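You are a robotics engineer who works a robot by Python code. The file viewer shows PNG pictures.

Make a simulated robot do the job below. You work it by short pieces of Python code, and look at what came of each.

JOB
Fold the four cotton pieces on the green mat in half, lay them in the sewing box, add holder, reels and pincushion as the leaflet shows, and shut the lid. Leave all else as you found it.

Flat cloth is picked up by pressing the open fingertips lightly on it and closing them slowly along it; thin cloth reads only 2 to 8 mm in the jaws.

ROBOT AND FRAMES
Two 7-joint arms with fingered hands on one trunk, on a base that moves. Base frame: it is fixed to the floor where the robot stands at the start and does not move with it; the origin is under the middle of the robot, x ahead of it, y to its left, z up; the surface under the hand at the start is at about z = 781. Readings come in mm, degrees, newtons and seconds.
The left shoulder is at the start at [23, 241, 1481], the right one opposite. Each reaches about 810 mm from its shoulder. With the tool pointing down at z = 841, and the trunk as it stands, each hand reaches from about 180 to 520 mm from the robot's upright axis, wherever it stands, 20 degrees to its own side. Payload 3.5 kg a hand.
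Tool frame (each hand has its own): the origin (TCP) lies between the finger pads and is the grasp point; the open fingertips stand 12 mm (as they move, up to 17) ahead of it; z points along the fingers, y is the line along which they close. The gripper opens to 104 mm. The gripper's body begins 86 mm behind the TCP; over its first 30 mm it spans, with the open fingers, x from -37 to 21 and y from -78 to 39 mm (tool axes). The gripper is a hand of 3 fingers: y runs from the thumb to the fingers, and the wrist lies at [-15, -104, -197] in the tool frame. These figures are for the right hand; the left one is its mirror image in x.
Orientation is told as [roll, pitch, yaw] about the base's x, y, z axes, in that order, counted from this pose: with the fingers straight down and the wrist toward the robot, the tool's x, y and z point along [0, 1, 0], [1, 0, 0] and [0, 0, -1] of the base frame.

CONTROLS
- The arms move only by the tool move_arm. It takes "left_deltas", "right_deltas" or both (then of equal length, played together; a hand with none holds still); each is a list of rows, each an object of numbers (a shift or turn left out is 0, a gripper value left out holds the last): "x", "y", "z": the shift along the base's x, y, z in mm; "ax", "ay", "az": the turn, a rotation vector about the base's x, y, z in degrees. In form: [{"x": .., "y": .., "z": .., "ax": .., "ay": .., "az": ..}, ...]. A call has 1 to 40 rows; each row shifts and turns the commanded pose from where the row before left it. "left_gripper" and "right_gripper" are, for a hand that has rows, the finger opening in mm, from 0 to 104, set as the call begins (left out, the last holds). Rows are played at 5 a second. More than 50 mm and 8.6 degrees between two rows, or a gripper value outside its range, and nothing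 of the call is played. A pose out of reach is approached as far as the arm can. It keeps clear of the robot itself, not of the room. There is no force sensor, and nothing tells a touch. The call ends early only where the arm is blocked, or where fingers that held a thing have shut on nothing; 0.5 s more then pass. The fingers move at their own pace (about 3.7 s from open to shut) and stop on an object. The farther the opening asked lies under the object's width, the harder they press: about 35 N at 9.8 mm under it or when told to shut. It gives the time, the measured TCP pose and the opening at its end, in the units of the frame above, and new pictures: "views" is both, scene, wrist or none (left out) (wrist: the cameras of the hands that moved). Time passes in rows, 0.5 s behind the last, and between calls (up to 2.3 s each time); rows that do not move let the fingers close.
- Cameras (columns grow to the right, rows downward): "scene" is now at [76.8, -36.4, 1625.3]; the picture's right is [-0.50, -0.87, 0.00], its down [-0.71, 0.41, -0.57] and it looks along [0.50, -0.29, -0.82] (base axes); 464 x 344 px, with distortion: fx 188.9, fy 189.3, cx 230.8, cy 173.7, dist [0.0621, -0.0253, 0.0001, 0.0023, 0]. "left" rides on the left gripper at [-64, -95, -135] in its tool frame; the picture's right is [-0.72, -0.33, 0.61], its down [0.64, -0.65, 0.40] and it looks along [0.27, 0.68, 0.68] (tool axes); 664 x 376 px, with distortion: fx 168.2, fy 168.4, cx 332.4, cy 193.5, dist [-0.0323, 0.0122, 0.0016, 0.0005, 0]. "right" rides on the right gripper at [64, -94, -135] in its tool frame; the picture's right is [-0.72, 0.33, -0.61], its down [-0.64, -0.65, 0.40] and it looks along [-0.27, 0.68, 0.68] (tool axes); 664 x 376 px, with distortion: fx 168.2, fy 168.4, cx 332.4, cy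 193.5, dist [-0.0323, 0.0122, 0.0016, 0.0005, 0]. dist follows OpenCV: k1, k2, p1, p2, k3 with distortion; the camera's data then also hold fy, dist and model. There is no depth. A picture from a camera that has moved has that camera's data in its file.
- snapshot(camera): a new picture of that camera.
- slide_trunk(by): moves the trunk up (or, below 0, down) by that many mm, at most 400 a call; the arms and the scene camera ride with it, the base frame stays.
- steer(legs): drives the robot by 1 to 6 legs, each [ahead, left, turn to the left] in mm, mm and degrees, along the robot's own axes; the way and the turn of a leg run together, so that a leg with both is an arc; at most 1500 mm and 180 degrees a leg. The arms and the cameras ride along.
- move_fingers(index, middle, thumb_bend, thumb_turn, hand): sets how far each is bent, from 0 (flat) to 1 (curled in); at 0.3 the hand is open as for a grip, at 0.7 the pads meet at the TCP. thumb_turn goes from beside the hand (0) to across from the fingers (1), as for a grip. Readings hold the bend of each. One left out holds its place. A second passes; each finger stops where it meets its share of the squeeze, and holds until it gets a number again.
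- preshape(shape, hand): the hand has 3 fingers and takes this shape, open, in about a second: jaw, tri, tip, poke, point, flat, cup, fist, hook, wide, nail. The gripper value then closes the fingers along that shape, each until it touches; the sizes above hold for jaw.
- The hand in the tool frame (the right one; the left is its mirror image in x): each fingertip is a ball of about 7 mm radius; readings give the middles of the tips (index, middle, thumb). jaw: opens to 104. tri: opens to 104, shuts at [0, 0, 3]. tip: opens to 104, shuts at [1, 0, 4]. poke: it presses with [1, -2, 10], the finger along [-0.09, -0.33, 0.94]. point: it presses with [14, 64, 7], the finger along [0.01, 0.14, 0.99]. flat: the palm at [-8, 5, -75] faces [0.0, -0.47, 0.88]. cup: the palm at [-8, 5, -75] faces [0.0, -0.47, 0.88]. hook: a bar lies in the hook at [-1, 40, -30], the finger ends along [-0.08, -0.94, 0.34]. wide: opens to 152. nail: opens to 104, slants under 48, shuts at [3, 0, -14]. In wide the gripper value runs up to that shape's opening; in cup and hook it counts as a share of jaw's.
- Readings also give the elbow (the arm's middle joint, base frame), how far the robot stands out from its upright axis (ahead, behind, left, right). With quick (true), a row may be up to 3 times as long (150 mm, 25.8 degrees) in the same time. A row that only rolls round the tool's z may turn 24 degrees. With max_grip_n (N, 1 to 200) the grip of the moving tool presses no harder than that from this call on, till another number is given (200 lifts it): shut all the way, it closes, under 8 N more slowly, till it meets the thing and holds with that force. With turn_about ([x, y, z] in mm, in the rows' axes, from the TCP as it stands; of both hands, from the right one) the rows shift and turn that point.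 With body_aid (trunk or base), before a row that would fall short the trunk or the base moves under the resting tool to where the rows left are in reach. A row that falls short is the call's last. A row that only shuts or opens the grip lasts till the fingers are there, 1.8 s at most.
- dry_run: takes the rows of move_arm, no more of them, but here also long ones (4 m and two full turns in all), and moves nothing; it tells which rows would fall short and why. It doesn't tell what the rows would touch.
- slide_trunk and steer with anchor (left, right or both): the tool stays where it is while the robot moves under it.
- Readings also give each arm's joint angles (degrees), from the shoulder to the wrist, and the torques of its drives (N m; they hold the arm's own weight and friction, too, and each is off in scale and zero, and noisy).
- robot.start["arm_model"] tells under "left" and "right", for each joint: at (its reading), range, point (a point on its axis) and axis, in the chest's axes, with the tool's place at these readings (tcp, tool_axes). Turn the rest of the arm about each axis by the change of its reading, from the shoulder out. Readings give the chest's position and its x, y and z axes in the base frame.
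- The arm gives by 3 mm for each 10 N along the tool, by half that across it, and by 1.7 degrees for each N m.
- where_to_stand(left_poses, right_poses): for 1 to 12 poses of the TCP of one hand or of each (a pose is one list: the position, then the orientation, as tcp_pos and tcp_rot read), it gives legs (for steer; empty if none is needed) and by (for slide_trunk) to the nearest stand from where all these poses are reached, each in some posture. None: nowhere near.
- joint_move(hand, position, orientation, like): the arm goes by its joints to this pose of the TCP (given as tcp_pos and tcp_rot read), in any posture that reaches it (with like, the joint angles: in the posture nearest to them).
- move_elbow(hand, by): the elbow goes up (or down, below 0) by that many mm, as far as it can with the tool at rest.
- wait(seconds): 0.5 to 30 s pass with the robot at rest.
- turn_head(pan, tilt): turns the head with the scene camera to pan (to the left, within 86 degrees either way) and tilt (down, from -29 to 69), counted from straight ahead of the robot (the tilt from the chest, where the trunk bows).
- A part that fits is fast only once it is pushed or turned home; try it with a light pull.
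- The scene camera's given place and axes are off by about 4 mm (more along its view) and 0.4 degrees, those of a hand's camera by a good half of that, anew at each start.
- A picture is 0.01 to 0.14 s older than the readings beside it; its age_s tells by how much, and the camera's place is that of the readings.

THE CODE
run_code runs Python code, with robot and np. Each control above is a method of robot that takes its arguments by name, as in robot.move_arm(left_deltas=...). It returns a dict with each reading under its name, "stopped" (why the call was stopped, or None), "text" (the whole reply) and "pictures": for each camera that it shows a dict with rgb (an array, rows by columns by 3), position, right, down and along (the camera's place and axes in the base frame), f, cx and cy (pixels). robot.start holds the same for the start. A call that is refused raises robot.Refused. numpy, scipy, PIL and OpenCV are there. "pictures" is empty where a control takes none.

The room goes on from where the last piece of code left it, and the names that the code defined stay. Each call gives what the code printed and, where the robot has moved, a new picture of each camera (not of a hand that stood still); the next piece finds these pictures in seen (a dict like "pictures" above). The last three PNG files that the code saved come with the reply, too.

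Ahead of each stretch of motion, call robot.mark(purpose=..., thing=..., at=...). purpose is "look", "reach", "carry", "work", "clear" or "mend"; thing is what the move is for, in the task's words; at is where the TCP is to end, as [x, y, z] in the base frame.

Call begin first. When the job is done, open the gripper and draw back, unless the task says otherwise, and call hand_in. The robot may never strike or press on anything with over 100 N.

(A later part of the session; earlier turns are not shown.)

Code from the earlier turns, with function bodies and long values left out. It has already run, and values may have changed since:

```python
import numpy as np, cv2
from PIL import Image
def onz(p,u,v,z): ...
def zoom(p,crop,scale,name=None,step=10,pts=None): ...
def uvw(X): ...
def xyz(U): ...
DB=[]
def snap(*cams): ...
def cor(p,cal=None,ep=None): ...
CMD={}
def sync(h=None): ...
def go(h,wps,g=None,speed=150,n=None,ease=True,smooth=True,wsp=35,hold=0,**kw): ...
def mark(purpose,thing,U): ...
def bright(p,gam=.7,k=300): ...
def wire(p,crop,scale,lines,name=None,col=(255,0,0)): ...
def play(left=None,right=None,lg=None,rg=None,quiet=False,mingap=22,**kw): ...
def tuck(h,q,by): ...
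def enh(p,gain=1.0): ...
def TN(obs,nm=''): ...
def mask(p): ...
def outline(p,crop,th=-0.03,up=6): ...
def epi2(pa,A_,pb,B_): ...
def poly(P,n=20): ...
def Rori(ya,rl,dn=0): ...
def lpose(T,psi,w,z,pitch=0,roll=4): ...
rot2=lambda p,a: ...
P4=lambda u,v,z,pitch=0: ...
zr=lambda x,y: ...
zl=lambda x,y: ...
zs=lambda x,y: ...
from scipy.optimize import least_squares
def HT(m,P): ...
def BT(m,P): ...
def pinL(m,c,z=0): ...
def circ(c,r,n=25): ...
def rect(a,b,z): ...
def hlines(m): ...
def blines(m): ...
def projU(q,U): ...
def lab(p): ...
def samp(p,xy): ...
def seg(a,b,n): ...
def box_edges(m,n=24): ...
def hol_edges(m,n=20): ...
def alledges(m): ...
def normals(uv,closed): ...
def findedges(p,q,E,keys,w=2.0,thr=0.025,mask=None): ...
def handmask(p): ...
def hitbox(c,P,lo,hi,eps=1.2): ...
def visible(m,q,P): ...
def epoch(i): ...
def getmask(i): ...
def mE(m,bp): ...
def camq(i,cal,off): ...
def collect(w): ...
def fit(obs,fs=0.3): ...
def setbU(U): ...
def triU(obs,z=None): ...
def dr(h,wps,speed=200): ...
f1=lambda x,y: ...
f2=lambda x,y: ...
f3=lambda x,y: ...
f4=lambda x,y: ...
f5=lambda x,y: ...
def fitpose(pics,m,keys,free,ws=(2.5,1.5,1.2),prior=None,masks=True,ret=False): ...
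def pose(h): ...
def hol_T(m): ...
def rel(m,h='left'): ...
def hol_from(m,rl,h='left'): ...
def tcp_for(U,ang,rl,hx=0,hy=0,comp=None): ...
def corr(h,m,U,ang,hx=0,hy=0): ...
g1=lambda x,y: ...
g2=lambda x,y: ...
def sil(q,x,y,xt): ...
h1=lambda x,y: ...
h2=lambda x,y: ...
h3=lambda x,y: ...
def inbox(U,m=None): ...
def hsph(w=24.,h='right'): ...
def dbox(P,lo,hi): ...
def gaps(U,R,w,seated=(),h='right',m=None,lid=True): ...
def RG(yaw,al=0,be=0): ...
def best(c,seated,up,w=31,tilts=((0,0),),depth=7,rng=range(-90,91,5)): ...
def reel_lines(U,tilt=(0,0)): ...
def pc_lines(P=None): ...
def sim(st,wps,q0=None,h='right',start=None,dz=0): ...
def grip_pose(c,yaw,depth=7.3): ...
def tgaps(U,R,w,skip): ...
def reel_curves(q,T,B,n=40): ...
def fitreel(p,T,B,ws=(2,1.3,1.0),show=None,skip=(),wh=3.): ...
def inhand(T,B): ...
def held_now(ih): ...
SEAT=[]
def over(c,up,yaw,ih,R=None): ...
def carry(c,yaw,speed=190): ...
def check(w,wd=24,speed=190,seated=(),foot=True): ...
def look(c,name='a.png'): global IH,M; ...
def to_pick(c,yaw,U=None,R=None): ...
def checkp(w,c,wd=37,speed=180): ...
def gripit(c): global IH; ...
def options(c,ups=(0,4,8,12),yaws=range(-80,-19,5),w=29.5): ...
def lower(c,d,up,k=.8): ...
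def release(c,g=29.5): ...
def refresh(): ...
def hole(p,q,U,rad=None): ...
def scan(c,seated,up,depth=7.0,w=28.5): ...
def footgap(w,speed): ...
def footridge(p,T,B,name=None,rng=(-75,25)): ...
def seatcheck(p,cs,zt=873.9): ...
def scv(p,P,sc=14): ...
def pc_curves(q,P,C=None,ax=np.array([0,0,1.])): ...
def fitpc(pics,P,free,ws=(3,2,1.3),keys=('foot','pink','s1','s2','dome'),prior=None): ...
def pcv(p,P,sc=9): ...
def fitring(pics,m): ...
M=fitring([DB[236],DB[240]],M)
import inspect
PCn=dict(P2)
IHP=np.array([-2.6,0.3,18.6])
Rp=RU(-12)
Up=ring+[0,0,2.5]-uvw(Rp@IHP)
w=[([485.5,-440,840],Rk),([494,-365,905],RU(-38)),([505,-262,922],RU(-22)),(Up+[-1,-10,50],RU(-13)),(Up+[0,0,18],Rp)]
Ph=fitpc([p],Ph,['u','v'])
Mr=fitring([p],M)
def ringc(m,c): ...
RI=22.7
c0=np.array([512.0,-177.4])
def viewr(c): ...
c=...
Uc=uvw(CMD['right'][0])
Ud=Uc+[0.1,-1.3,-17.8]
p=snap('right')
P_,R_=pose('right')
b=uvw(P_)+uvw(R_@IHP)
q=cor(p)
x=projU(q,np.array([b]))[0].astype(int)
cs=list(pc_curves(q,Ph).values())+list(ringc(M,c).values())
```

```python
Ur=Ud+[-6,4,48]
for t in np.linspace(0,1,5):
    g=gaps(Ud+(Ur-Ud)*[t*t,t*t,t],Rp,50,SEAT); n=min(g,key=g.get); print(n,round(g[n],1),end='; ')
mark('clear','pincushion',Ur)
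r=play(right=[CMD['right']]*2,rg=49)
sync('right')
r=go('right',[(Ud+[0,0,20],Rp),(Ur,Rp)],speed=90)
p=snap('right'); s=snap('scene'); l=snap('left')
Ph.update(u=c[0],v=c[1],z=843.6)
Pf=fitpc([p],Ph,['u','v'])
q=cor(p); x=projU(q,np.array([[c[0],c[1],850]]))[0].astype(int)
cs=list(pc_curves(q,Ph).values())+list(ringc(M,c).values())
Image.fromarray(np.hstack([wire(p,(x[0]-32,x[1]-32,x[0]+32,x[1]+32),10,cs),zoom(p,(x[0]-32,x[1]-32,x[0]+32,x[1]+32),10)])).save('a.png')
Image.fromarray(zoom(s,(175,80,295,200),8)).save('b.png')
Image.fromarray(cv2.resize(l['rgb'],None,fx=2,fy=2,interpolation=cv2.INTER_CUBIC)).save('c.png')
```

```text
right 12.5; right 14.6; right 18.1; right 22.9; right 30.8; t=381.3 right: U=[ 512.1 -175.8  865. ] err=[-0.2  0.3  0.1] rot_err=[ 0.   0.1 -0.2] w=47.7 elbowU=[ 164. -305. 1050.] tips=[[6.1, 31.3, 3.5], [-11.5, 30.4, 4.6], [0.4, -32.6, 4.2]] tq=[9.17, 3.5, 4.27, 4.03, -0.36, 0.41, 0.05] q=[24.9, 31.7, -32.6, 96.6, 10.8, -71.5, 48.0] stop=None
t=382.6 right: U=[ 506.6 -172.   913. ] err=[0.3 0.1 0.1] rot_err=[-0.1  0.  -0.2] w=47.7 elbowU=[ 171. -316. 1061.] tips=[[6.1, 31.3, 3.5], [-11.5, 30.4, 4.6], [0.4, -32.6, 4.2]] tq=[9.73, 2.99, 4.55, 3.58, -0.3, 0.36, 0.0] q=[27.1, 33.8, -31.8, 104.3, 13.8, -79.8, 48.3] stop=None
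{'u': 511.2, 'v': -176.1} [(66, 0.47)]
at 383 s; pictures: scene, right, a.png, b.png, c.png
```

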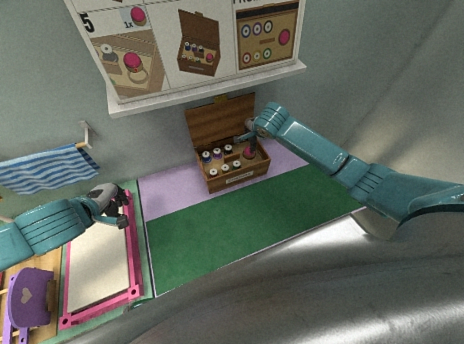

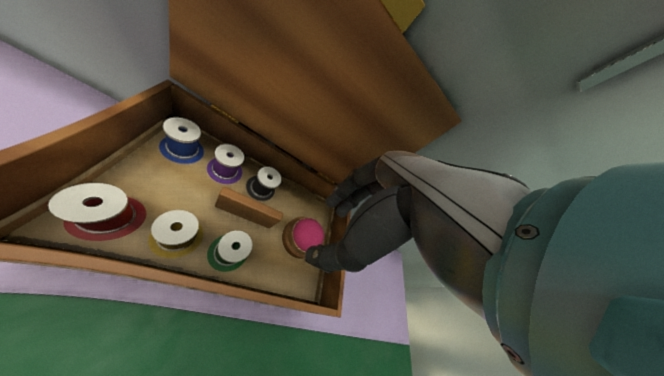

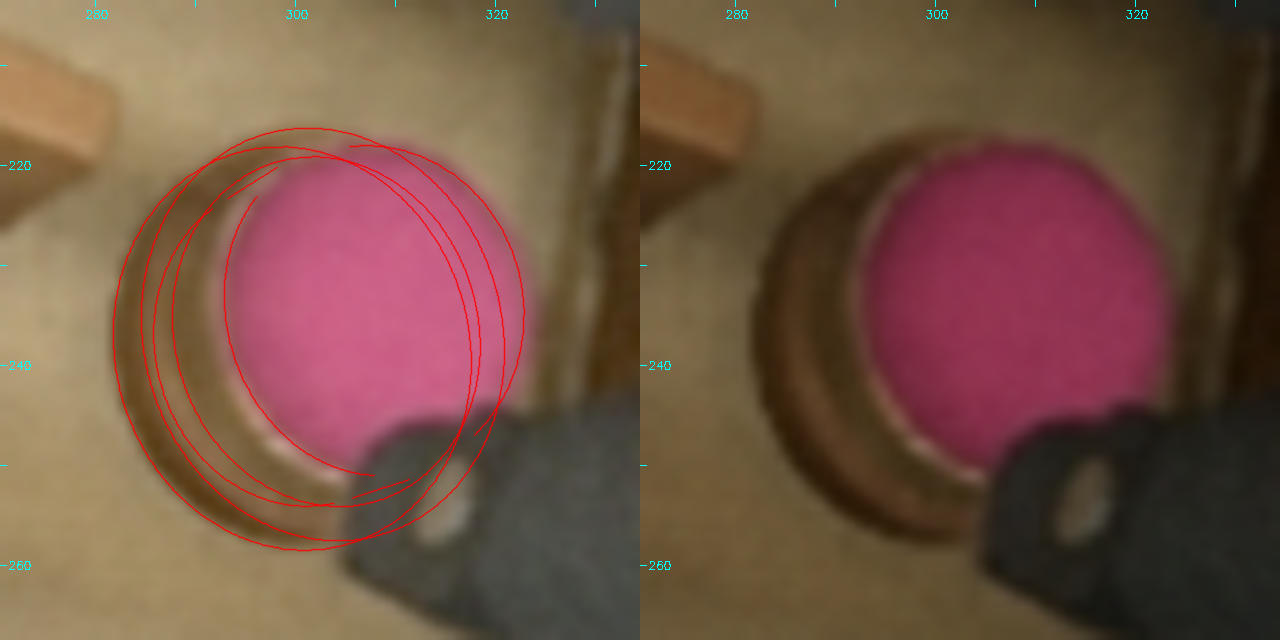

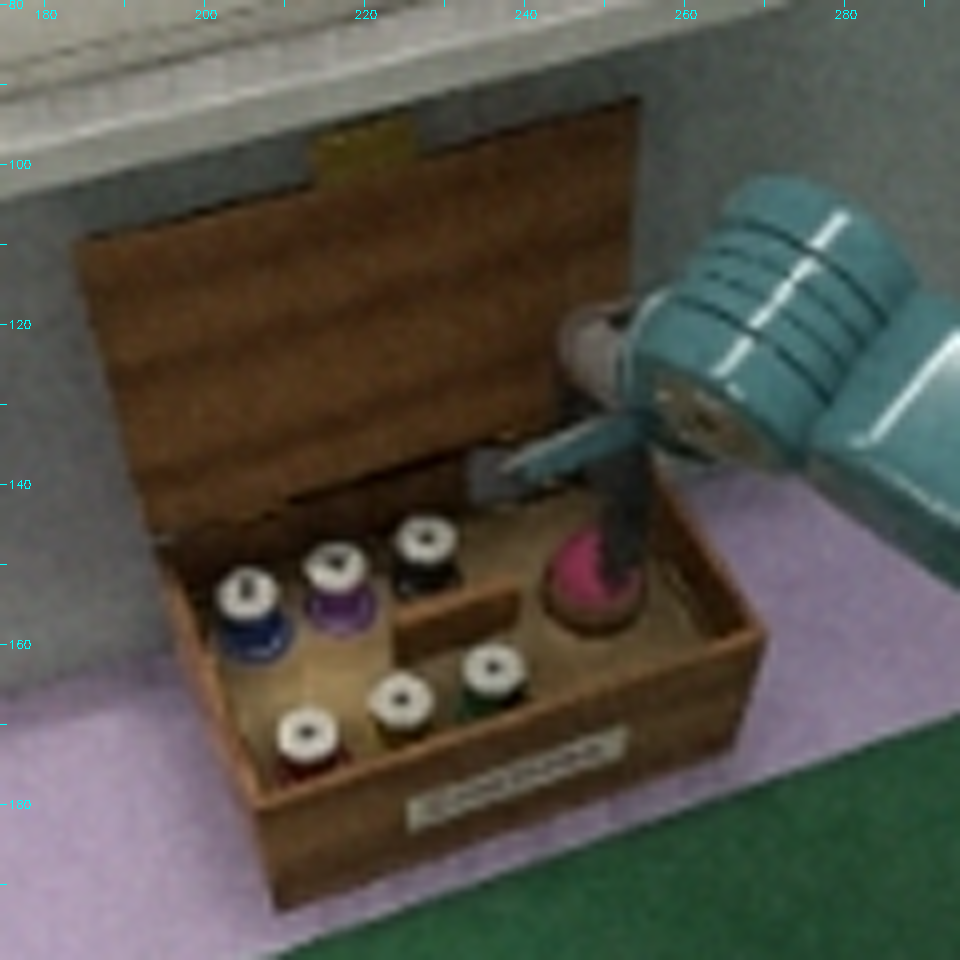

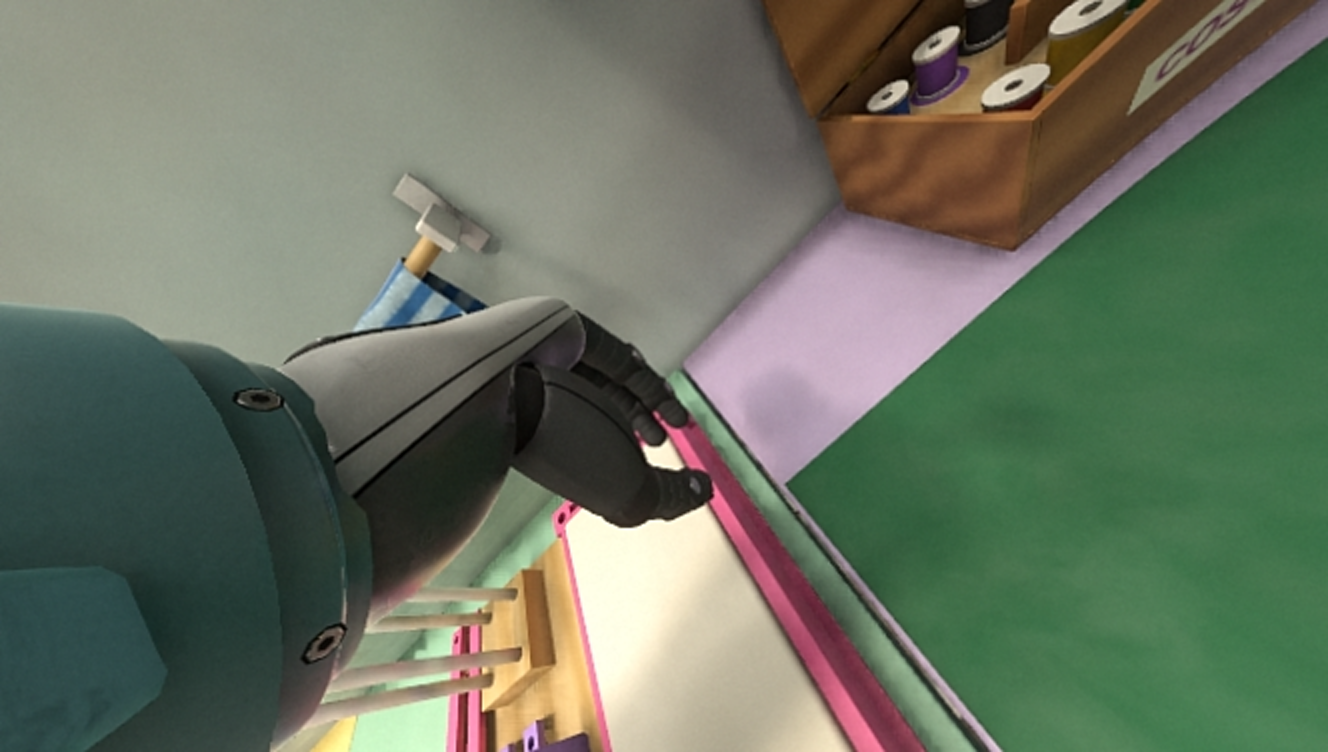

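```python
tabc=np.array([[606,-100,1052.]])
L_=[]
for i,pp_ in enumerate(DB):
    try: q=cor(pp_)
    except Exception as e: continue
    X=xyz(tabc[0]); d=X-np.array(q['position']); zc=d@np.array(q['along'])
    if zc<20: continue
    x=projU(q,tabc)[0]; H,W=pp_['rgb'].shape[:2]
    if 5<x[0]<W-5 and 3<x[1]<H-3 and pp_.get('cam')!='scene':
        L_.append(i); print(i,pp_.get('cam'),round(pp_['rd']['time']) if 'rd' in pp_ else None,uvw(np.array(q['position'])).round(),x.round(),round(np.linalg.norm(d)))
print(len(DB))
```

```text
Traceback (most recent call last):
  File "code243", line 10, in <module>
    L_.append(i); print(i,pp_.get('cam'),round(pp_['rd']['time']) if 'rd' in pp_ else None,uvw(np.array(q['position'])).round(),x.round(),round(np.linalg.norm(d)))
                                               ~~~~~~~~~^^^^^^^^
KeyError: 'time'
at 383 s; pictures: none, as the robot has not moved
```

```python
L_=[]
for i,pp_ in enumerate(DB):
    try: q=cor(pp_)
    except Exception as e: continue
    X=xyz(tabc[0]); d=X-np.array(q['position']); zc=d@np.array(q['along'])
    if zc<20: continue
    x=projU(q,tabc)[0]; H,W=pp_['rgb'].shape[:2]
    if 5<x[0]<W-5 and 3<x[1]<H-3 and pp_.get('cam')!='scene':
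        L_.append(i); print(i,pp_.get('cam'),pp_.get('rd',{}).get('time'),uvw(np.array(q['position'])).round(),x.round(),round(np.linalg.norm(d)))
print(len(DB))
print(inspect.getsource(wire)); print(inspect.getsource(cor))
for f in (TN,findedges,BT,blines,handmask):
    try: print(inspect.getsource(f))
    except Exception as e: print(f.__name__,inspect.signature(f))
```

```text
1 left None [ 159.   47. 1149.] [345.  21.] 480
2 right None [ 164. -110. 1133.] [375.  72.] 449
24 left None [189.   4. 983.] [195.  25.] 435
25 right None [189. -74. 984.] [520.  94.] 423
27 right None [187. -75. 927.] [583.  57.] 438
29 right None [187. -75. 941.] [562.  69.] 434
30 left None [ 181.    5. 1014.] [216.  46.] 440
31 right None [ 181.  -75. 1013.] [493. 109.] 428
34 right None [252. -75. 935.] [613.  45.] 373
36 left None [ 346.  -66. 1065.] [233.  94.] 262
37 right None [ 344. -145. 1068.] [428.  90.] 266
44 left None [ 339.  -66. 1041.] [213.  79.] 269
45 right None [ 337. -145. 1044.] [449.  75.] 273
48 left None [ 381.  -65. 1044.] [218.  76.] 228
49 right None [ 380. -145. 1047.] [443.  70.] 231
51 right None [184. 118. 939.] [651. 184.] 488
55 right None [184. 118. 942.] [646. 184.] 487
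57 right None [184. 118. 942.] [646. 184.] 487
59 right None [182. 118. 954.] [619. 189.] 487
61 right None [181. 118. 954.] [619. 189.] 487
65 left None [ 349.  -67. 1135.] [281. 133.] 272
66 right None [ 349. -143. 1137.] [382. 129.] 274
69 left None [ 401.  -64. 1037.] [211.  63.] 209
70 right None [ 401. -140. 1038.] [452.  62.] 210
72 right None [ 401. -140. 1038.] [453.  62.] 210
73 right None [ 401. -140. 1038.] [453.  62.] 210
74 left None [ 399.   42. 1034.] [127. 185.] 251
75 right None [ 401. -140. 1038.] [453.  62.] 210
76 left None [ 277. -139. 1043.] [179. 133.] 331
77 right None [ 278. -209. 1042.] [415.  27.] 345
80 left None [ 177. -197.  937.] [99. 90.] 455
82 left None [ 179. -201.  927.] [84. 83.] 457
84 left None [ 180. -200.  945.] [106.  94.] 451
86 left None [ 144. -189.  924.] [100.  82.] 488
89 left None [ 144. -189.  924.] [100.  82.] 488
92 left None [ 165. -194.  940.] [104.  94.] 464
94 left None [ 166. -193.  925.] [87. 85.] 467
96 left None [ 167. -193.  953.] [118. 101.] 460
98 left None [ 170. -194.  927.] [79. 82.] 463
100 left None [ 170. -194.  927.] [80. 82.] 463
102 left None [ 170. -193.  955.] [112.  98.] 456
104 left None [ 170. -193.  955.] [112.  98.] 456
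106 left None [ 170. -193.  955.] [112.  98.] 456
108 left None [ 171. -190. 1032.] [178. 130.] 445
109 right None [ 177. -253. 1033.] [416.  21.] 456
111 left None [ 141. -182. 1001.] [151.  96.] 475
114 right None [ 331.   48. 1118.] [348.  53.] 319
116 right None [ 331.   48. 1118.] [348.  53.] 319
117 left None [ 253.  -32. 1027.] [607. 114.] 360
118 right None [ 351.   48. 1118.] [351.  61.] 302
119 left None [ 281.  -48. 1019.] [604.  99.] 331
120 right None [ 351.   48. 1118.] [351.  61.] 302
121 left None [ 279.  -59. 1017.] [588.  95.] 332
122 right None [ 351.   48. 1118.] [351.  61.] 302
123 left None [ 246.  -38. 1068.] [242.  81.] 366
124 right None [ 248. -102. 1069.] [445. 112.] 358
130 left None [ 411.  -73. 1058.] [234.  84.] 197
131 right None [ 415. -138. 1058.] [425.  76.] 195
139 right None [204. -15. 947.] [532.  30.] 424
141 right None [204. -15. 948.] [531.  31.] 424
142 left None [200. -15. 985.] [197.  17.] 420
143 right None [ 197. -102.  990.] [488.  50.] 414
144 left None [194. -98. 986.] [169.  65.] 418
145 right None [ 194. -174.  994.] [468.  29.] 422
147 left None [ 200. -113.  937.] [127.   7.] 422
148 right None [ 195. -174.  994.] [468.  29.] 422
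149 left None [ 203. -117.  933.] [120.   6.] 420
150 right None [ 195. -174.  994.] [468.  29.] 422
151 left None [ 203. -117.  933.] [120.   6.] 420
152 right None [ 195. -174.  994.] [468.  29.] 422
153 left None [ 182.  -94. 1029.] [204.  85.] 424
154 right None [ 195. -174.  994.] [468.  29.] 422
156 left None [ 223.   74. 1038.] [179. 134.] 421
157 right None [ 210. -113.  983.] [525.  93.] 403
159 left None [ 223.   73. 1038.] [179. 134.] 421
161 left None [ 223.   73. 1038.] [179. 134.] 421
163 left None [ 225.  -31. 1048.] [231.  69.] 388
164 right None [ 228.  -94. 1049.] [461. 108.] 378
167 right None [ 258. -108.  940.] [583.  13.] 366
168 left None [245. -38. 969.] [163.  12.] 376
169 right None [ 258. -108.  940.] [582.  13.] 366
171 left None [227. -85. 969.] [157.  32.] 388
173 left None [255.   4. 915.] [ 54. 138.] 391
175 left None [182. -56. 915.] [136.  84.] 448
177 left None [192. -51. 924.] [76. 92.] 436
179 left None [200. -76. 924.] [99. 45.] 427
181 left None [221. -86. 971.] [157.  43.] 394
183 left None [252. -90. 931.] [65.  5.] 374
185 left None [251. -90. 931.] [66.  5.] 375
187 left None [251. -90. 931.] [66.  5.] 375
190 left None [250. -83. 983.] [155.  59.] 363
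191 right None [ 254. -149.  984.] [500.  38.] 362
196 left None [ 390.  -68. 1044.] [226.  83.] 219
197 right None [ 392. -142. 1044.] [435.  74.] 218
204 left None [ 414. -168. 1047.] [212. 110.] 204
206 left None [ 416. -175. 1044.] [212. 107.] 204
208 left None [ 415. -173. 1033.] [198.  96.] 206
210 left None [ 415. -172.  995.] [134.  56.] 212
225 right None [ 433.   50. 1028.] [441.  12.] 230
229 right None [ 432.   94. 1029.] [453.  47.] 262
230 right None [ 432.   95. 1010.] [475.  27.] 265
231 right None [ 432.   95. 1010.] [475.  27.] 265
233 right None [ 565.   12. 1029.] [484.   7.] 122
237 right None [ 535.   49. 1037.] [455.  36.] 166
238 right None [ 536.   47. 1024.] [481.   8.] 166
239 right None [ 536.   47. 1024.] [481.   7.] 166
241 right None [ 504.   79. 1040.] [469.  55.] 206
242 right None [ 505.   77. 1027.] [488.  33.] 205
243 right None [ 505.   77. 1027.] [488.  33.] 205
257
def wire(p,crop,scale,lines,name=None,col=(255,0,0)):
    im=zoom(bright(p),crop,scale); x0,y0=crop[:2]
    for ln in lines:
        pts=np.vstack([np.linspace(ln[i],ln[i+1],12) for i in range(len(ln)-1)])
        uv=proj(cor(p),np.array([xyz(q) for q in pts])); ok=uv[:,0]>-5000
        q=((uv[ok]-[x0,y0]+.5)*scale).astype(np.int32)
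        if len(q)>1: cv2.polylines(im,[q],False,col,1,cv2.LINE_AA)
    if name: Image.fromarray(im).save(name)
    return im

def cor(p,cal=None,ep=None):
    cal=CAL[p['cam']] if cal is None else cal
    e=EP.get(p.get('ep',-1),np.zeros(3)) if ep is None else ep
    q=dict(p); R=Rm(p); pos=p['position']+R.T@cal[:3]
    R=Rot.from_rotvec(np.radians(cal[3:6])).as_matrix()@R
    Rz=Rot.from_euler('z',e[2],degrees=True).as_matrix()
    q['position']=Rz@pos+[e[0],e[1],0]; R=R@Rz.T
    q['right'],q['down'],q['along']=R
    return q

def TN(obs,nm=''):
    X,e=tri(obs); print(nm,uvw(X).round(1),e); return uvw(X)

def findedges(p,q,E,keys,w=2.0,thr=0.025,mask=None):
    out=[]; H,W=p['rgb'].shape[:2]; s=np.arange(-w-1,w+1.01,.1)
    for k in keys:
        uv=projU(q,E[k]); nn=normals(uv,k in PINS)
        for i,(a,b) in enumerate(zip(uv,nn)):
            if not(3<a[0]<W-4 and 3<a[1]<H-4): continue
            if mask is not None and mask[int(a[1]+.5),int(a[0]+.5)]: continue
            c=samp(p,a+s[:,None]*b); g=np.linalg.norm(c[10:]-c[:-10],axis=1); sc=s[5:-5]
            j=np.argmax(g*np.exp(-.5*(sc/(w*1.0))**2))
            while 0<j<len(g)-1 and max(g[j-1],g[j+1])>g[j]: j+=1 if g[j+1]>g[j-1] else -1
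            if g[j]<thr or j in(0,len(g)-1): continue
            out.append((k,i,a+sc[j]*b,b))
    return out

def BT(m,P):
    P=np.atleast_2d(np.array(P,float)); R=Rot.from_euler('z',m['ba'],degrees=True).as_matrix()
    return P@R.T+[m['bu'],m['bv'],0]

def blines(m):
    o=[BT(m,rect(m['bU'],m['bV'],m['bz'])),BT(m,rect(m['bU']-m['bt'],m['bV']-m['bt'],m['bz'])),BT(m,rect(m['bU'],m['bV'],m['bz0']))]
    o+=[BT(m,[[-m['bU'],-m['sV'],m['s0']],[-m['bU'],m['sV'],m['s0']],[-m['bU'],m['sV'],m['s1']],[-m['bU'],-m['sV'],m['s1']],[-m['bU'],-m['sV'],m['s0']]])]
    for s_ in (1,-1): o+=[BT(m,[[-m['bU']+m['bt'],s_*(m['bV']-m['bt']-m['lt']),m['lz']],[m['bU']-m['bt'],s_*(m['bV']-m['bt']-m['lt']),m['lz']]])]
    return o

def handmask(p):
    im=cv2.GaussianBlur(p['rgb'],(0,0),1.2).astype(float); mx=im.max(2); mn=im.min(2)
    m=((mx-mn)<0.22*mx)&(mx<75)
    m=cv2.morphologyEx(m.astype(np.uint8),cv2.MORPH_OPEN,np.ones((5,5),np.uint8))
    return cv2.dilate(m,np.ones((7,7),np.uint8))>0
at 383 s; pictures: none, as the robot has not moved
```

```python
ims=[]
for i in (233,237,241,229,196,204):
    pp_=DB[i]; q=cor(pp_); x=projU(q,tabc)[0].astype(int); x0=x[0]-50; y0=max(0,x[1]-40)
    im=zoom(bright(pp_),(x0,y0,x0+100,y0+80),5); cv2.putText(im,str(i),(440,390),0,.7,(255,255,255),2); ims.append(im)
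Image.fromarray(np.vstack([np.hstack(ims[:3]),np.hstack(ims[3:])])).save('a.png')
Image.fromarray(cv2.resize(bright(DB[233])['rgb'],None,fx=2,fy=2,interpolation=cv2.INTER_CUBIC)).save('b.png')
Image.fromarray(cv2.resize(bright(DB[237])['rgb'],None,fx=2,fy=2,interpolation=cv2.INTER_CUBIC)).save('c.png')
```

```text
at 383 s; pictures: a.png, b.png, c.png
```

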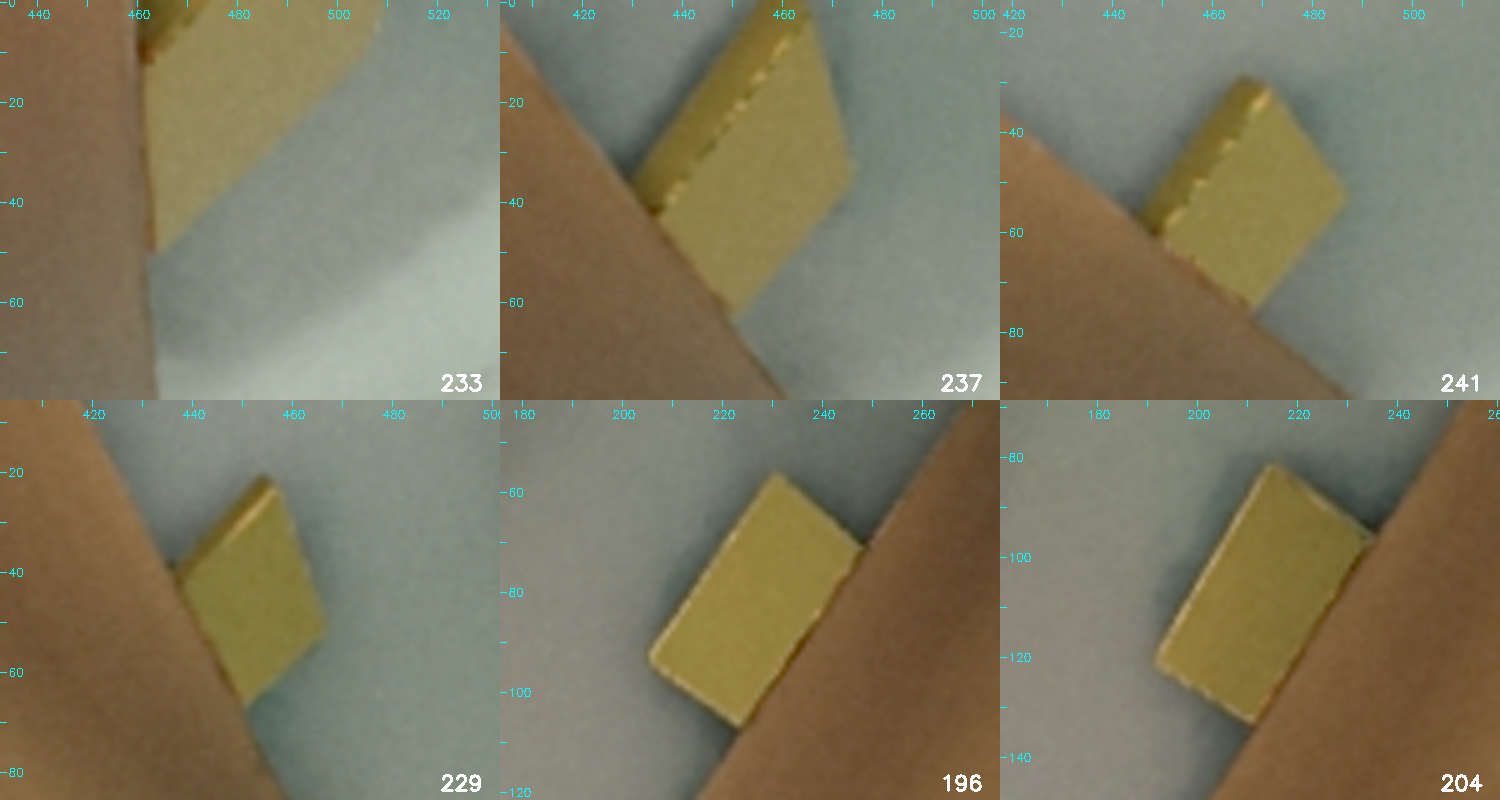

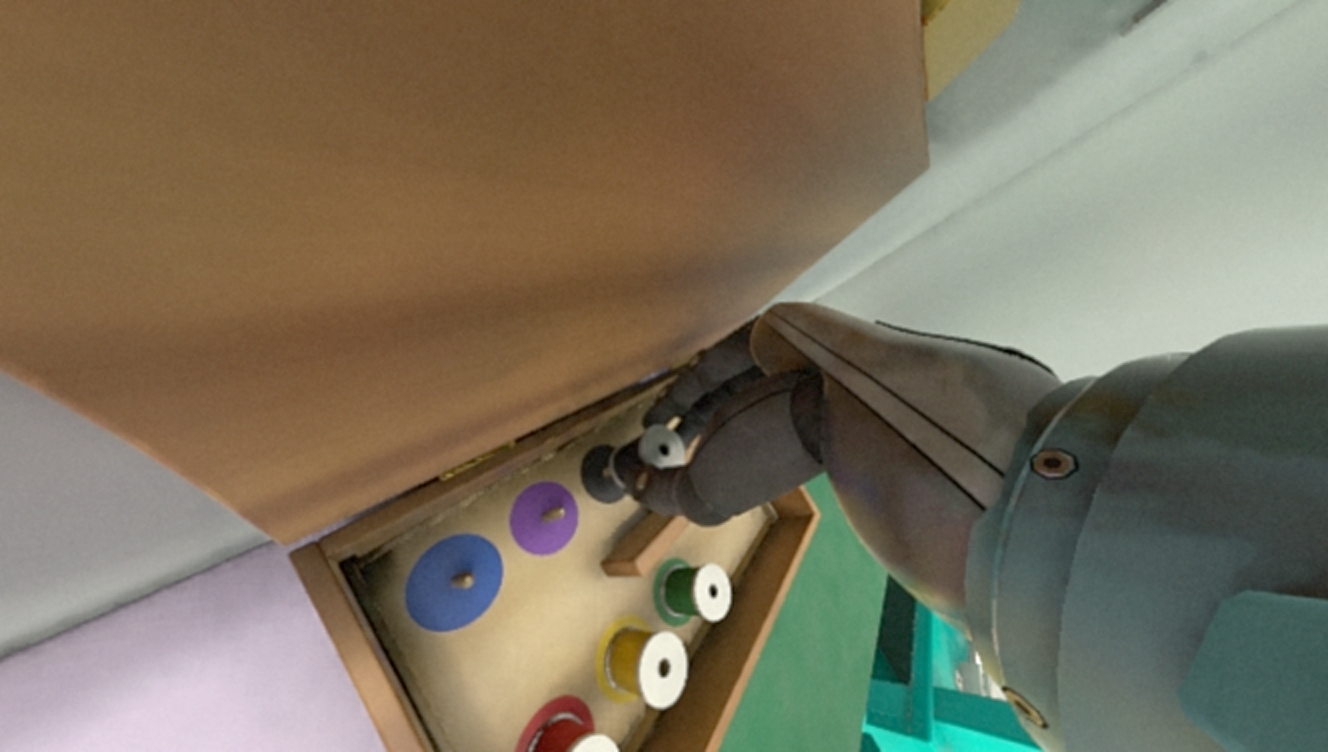

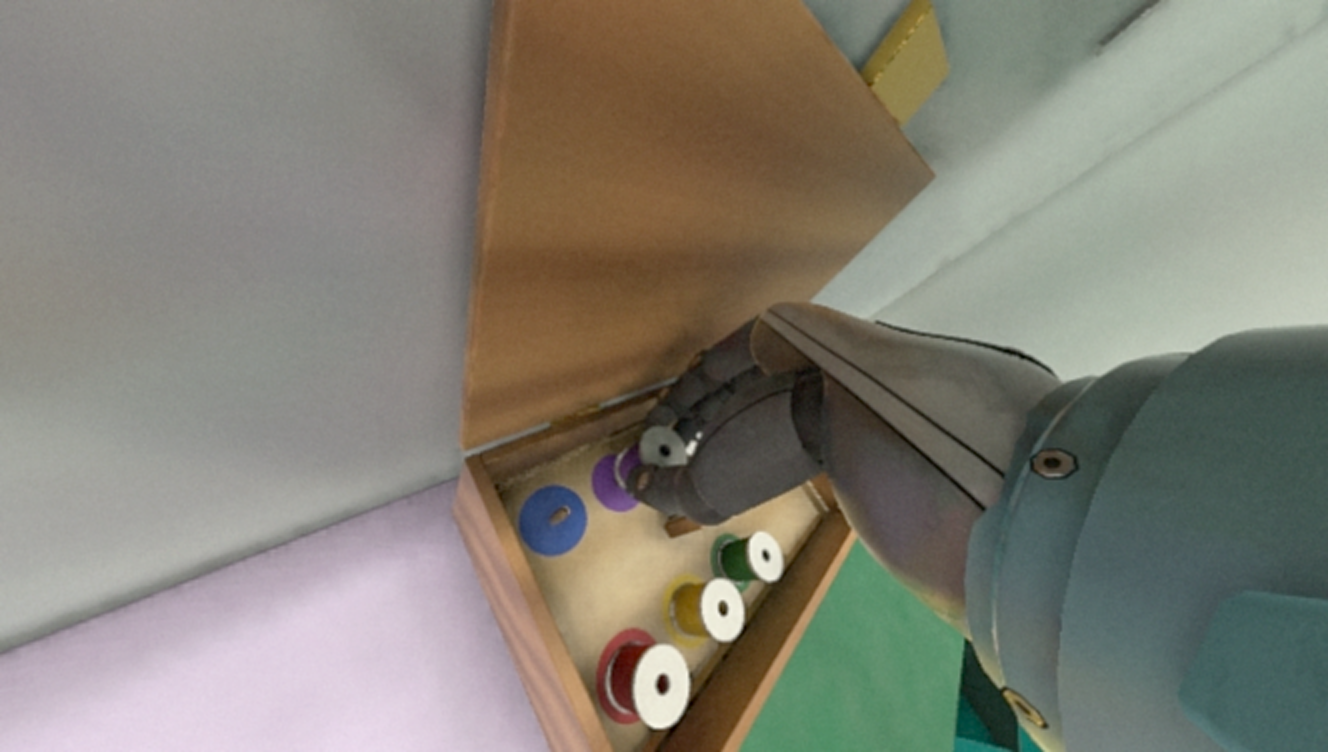

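```python
LM=dict(a=95.1,hu=82.,hz=887.4,L=156.,V=123.3,T=5.,t0=1.,t1=5.,tl=18.,tw=21.5,tv=0.)
def LT(m,P,a=None):
    P=np.atleast_2d(np.array(P,float)); a=np.radians(m['a'] if a is None else a)
    # P=(s along lid from hinge, v, t outward)
    u=m['hu']-P[:,0]*np.cos(a)+P[:,2]*np.sin(a); z=m['hz']+P[:,0]*np.sin(a)+P[:,2]*np.cos(a)
    return BT(M,np.c_[u,P[:,1],z])
def seg(a,b,n): return np.linspace(a,b,n+2)[1:-1]
def lidE(m):
    L,V,T,tl,tw,t0,t1,tv=[m[k] for k in 'L V T tl tw t0 t1 tv'.split()]
    E={'top':seg([L,-V,0],[L,V,0],40),'le':seg([0,V,0],[L,V,0],25),'re':seg([0,-V,0],[L,-V,0],25),'leb':seg([0,V,T],[L,V,T],25),'bot':seg([0,-V,0],[0,V,0],30),
       'tt':seg([L+tl,tv-tw,t0],[L+tl,tv+tw,t0],10),'tr':seg([L+2,tv-tw,t0],[L+tl,tv-tw,t0],6),'tlf':seg([L+2,tv+tw,t0],[L+tl,tv+tw,t0],6),'tlb':seg([L+2,tv+tw,t1],[L+tl,tv+tw,t1],6)}
    return {k:LT(m,v) for k,v in E.items()}
def lidview(m,idx,sc=5,name='a.png'):
    ims=[]
    for i in idx:
        pp_=DB[i] if isinstance(i,int) else i; q=cor(pp_); x=projU(q,LT(m,[m['L']+8,0,0]))[0].astype(int); x0=min(x[0]-50,pp_['rgb'].shape[1]-100); y0=min(max(0,x[1]-40),pp_['rgb'].shape[0]-80)
        ims.append(wire(pp_,(x0,y0,x0+100,y0+80),sc,list(lidE(m).values())))
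    while len(ims)%3: ims.append(ims[0]*0)
    Image.fromarray(np.vstack([np.hstack(ims[j:j+3]) for j in range(0,len(ims),3)])).save(name)
print([ (i,DB[i].get('cam')) for i in range(250,len(DB))])
lidview(LM,(233,237,241,229,204,254))
```

```text
[(250, 'right'), (251, 'right'), (252, 'scene'), (253, 'right'), (254, 'right'), (255, 'scene'), (256, 'left')]
at 383 s; pictures: a.png
```

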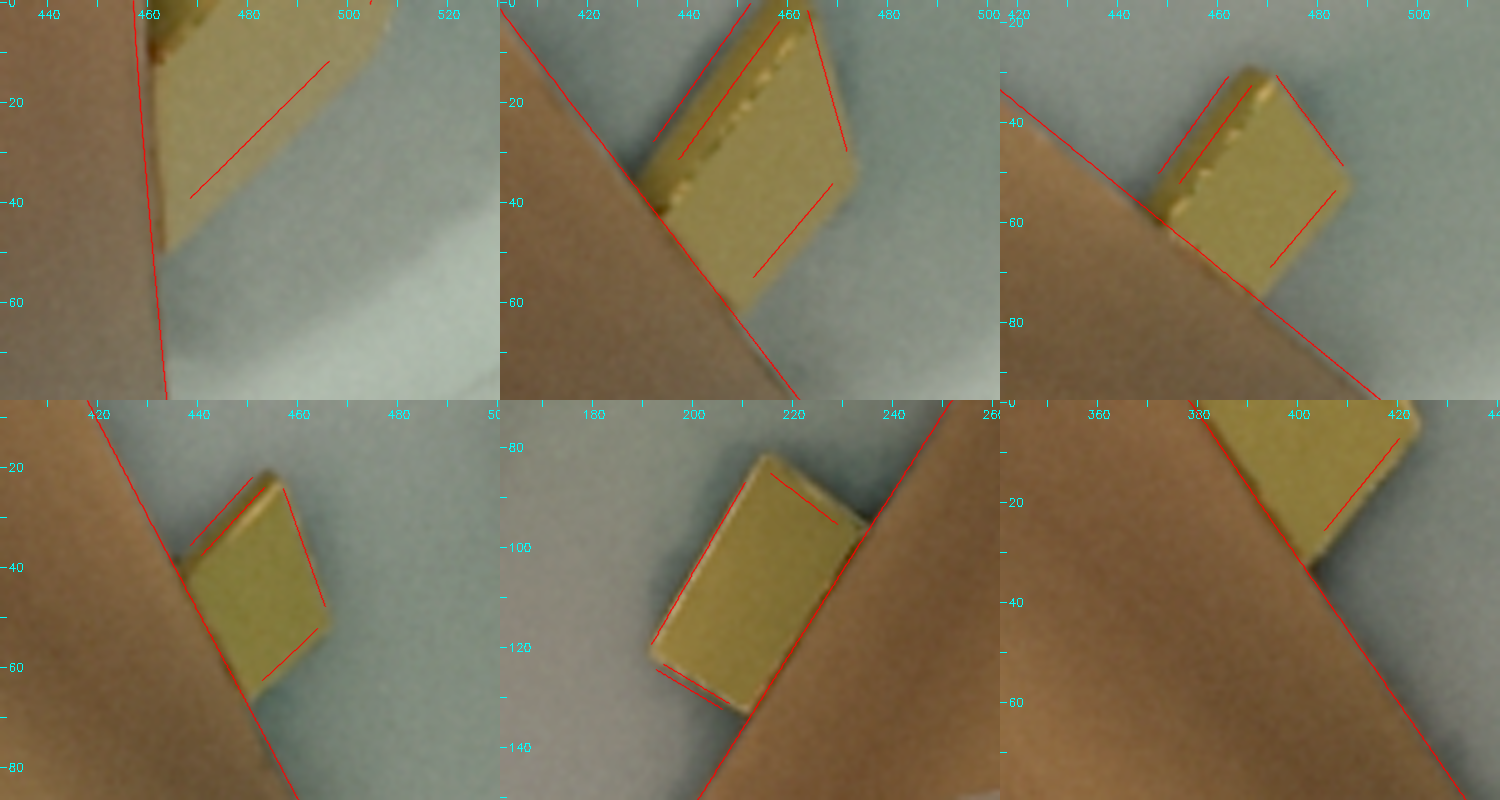

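```python
def fitlid(pics,m,free,keys,ws=(3,2,1.4),show=True):
    m=dict(m); qs=[cor(p) for p in pics]; mk=[handmask(p) for p in pics]
    for w in ws:
        E=lidE(m); ob=[]
        for p_,q_,k_ in zip(pics,qs,mk):
            cam=uvw(q_['position']); ks=[k for k in keys if not (k in('leb',) and cam[1]<40) and not (k=='tlb' and cam[1]<0)]
            f=findedges(p_,q_,E,ks,w=w,mask=k_,thr=.02)
            if f: ob.append((q_,f))
        def res(x,raw=False):
            mm=dict(m); mm.update(zip(free,x)); E=lidE(mm); r=[]
            for q_,f in ob:
                d=((projU(q_,np.array([E[z[0]][z[1]] for z in f]))-np.array([z[2] for z in f]))*np.array([z[3] for z in f])).sum(1)
                r.append(d if raw else np.sign(d)*np.sqrt(np.log1p((d/(.3*w))**2)))
            return r if raw else np.concatenate(r)
        s_=least_squares(res,[m[k] for k in free]); m.update(zip(free,s_.x))
    if show: print({k:round(float(m[k]),1) for k in free},[(len(d),round(float(np.median(abs(d))),2)) for d in res(s_.x,True)])
    return m
m0=dict(LM); m0.update(t0=0,t1=4.5,tw=22,tv=-.7)
pics=[DB[i] for i in (225,229,231,233,237,238,241,242,251,254,255)]
LM2=fitlid(pics,m0,['a','hu','hz','L','V','t0','t1','tl','tw','tv'],['top','le','re','bot','tt','tr','tlf','tlb'])
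lidview(LM2,(233,237,241,229,204,254))
m=LM2
print('tab front top corners',LT(m,[[m['L']+m['tl'],m['tv']+s*m['tw'],m['t0']] for s in (1,-1)]).round(1),'back',LT(m,[[m['L']+m['tl'],m['tv']+s*m['tw'],m['t1']] for s in (1,-1)]).round(1))
print('lid corners',LT(m,[[m['L'],s*m['V'],0] for s in (1,-1)]).round(1))
Image.fromarray(np.vstack([wire(DB[i],(100,0,560,300),3,list(lidE(m).values())) for i in (237,241)])).save('b.png')
```

```text
{'a': 95.2, 'hu': 80.7, 'hz': 887.2, 'L': 156.0, 'V': 123.5, 't0': -0.9, 't1': 3.8, 'tl': 17.5, 'tw': 22.2, 'tv': 1.0} [(76, 0.17), (86, 0.33), (81, 0.29), (89, 0.35), (82, 0.31), (66, 0.29), (84, 0.46), (70, 0.34), (32, 0.25), (54, 0.4), (98, 0.34)]
tab front top corners [[ 603.5  -76.  1060.1]
 [ 604.9 -120.4 1060.1]] back [[ 608.2  -75.9 1059.7]
 [ 609.6 -120.2 1059.7]]
lid corners [[ 599.6   24.3 1042.6]
 [ 607.5 -222.6 1042.6]]
at 383 s; pictures: a.png, b.png
```

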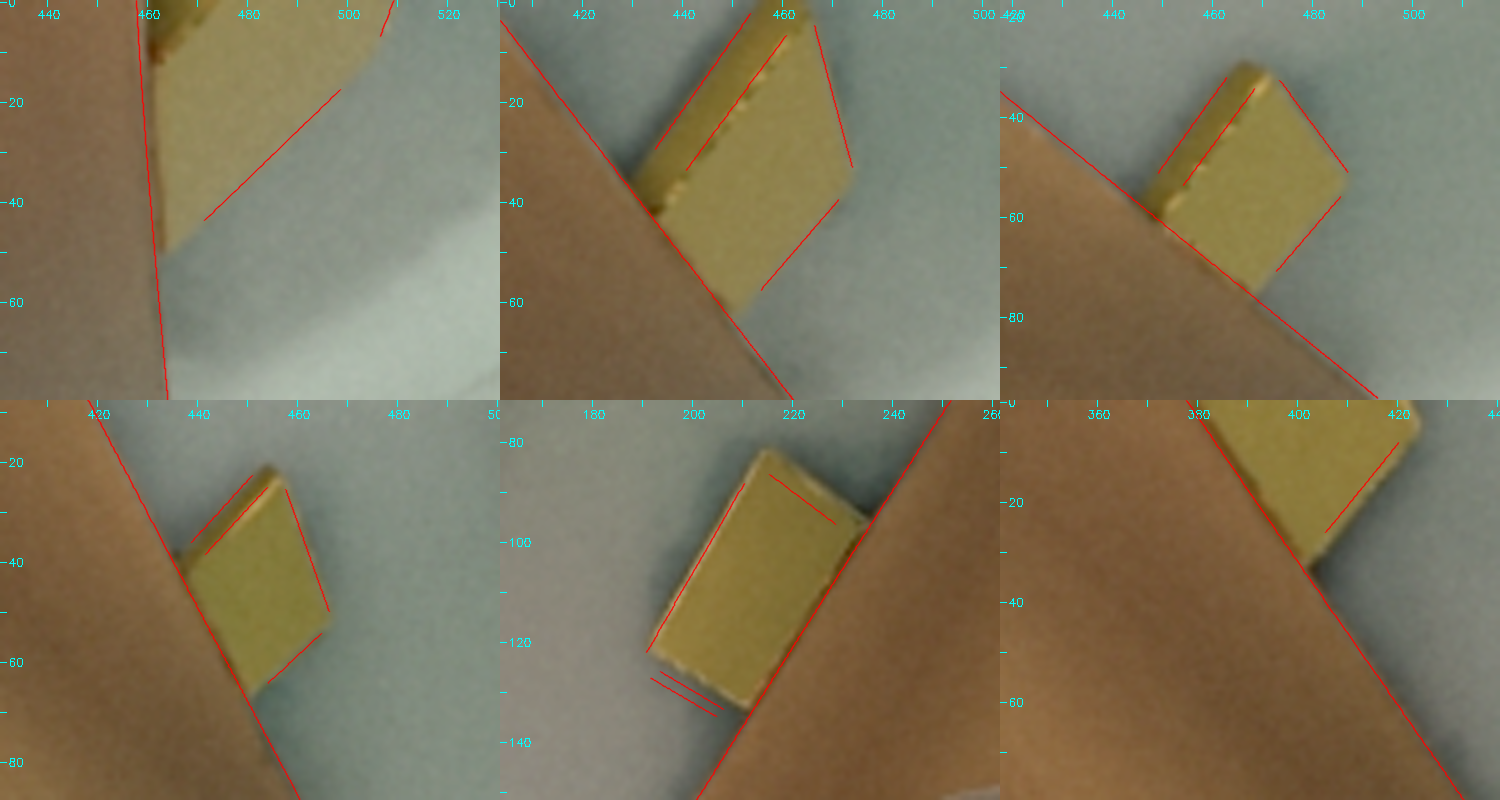

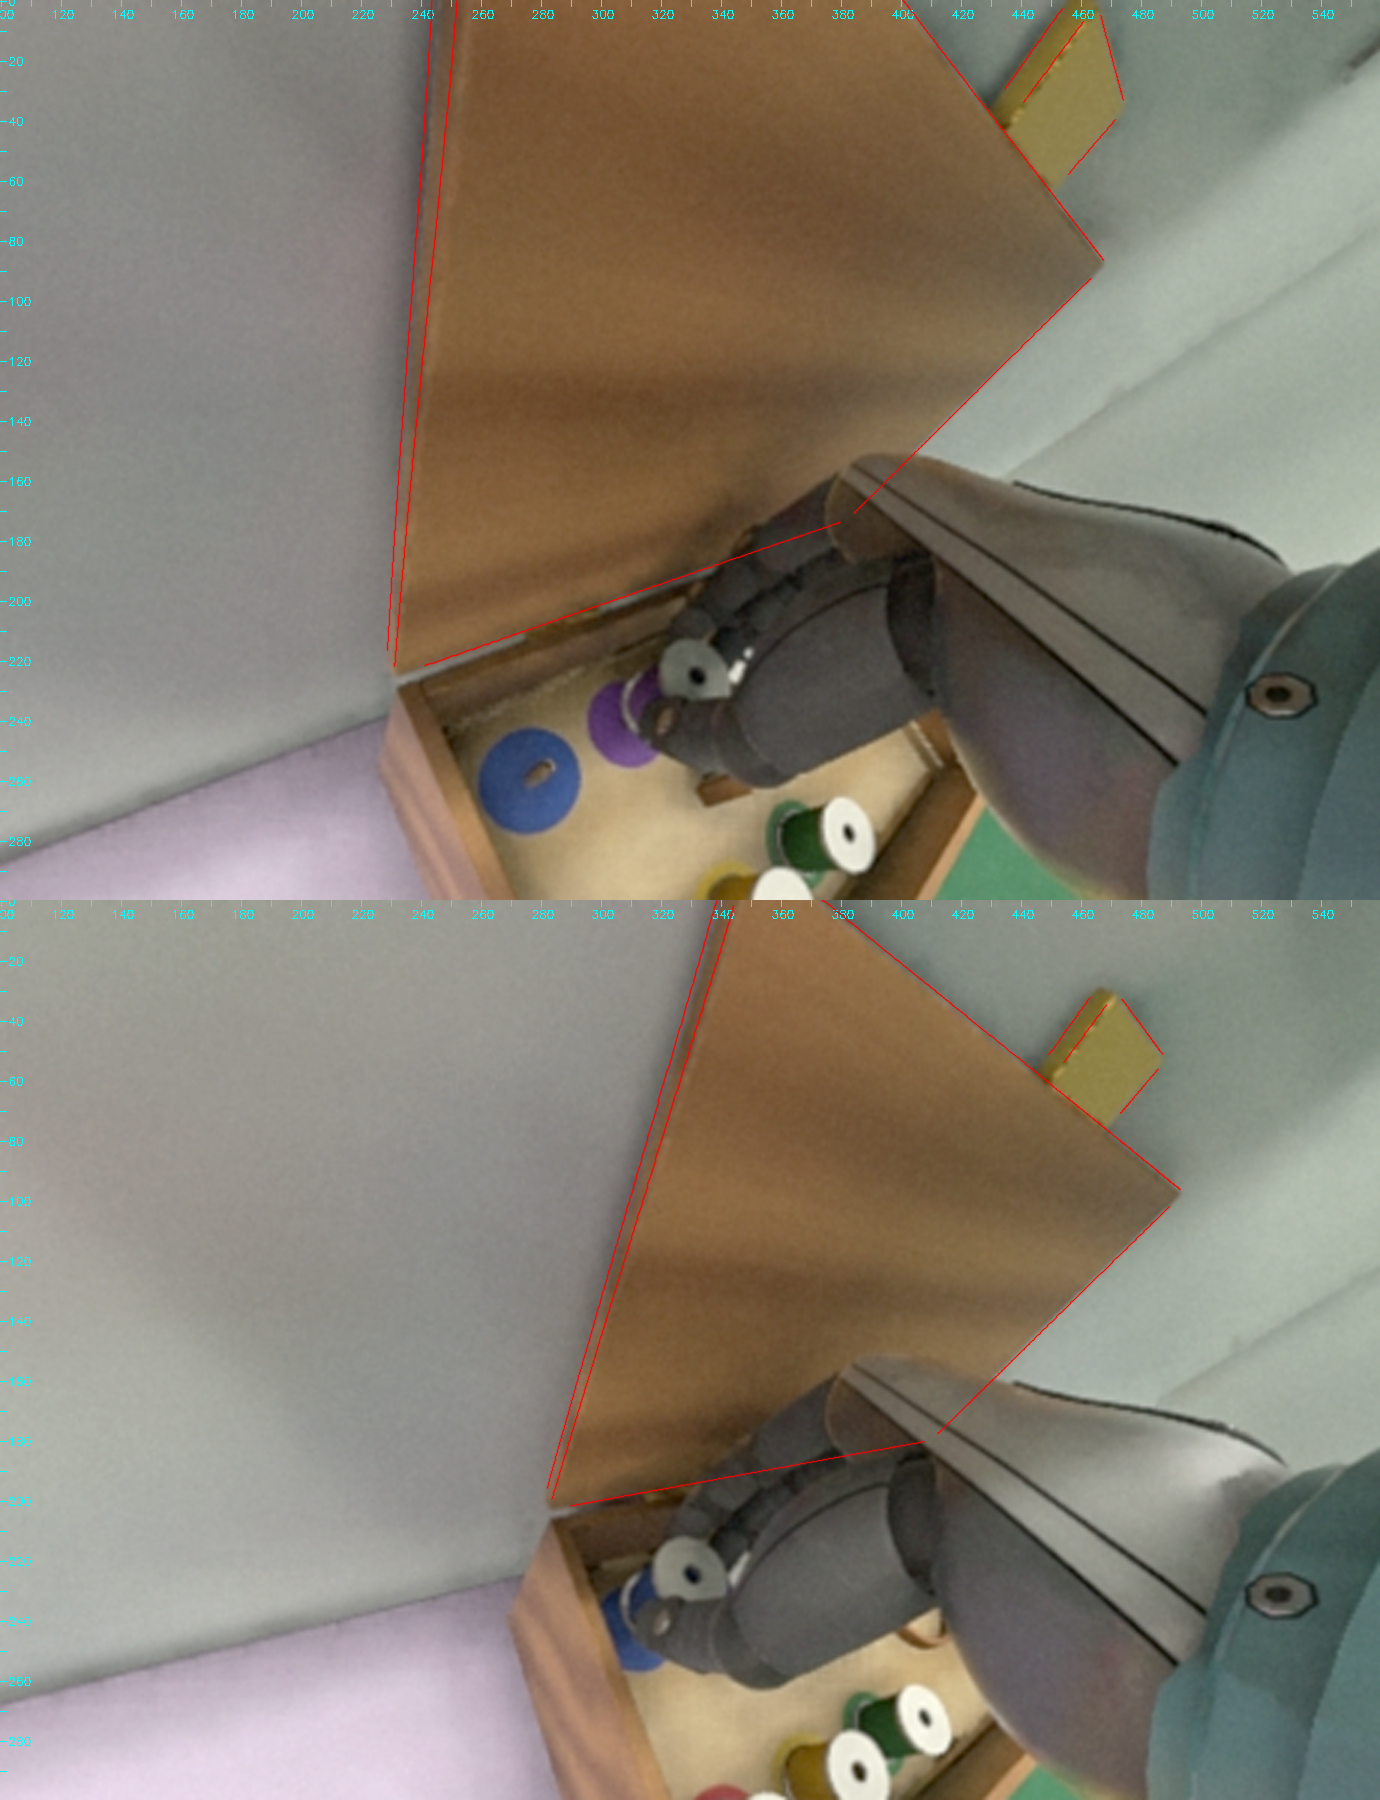

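```python
o=hsph(16) if len(inspect.signature(hsph).parameters)==1 else None
print(o)
# table back edge
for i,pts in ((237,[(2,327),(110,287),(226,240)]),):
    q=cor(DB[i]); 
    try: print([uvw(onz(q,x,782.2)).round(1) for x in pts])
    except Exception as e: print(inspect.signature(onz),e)
Image.fromarray(np.vstack([cv2.resize(bright(DB[i])['rgb'],None,fx=2,fy=2,interpolation=cv2.INTER_CUBIC) for i in (74,204)])).save('a.png')
```

```text
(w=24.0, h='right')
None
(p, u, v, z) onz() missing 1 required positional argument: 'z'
at 383 s; pictures: a.png
```

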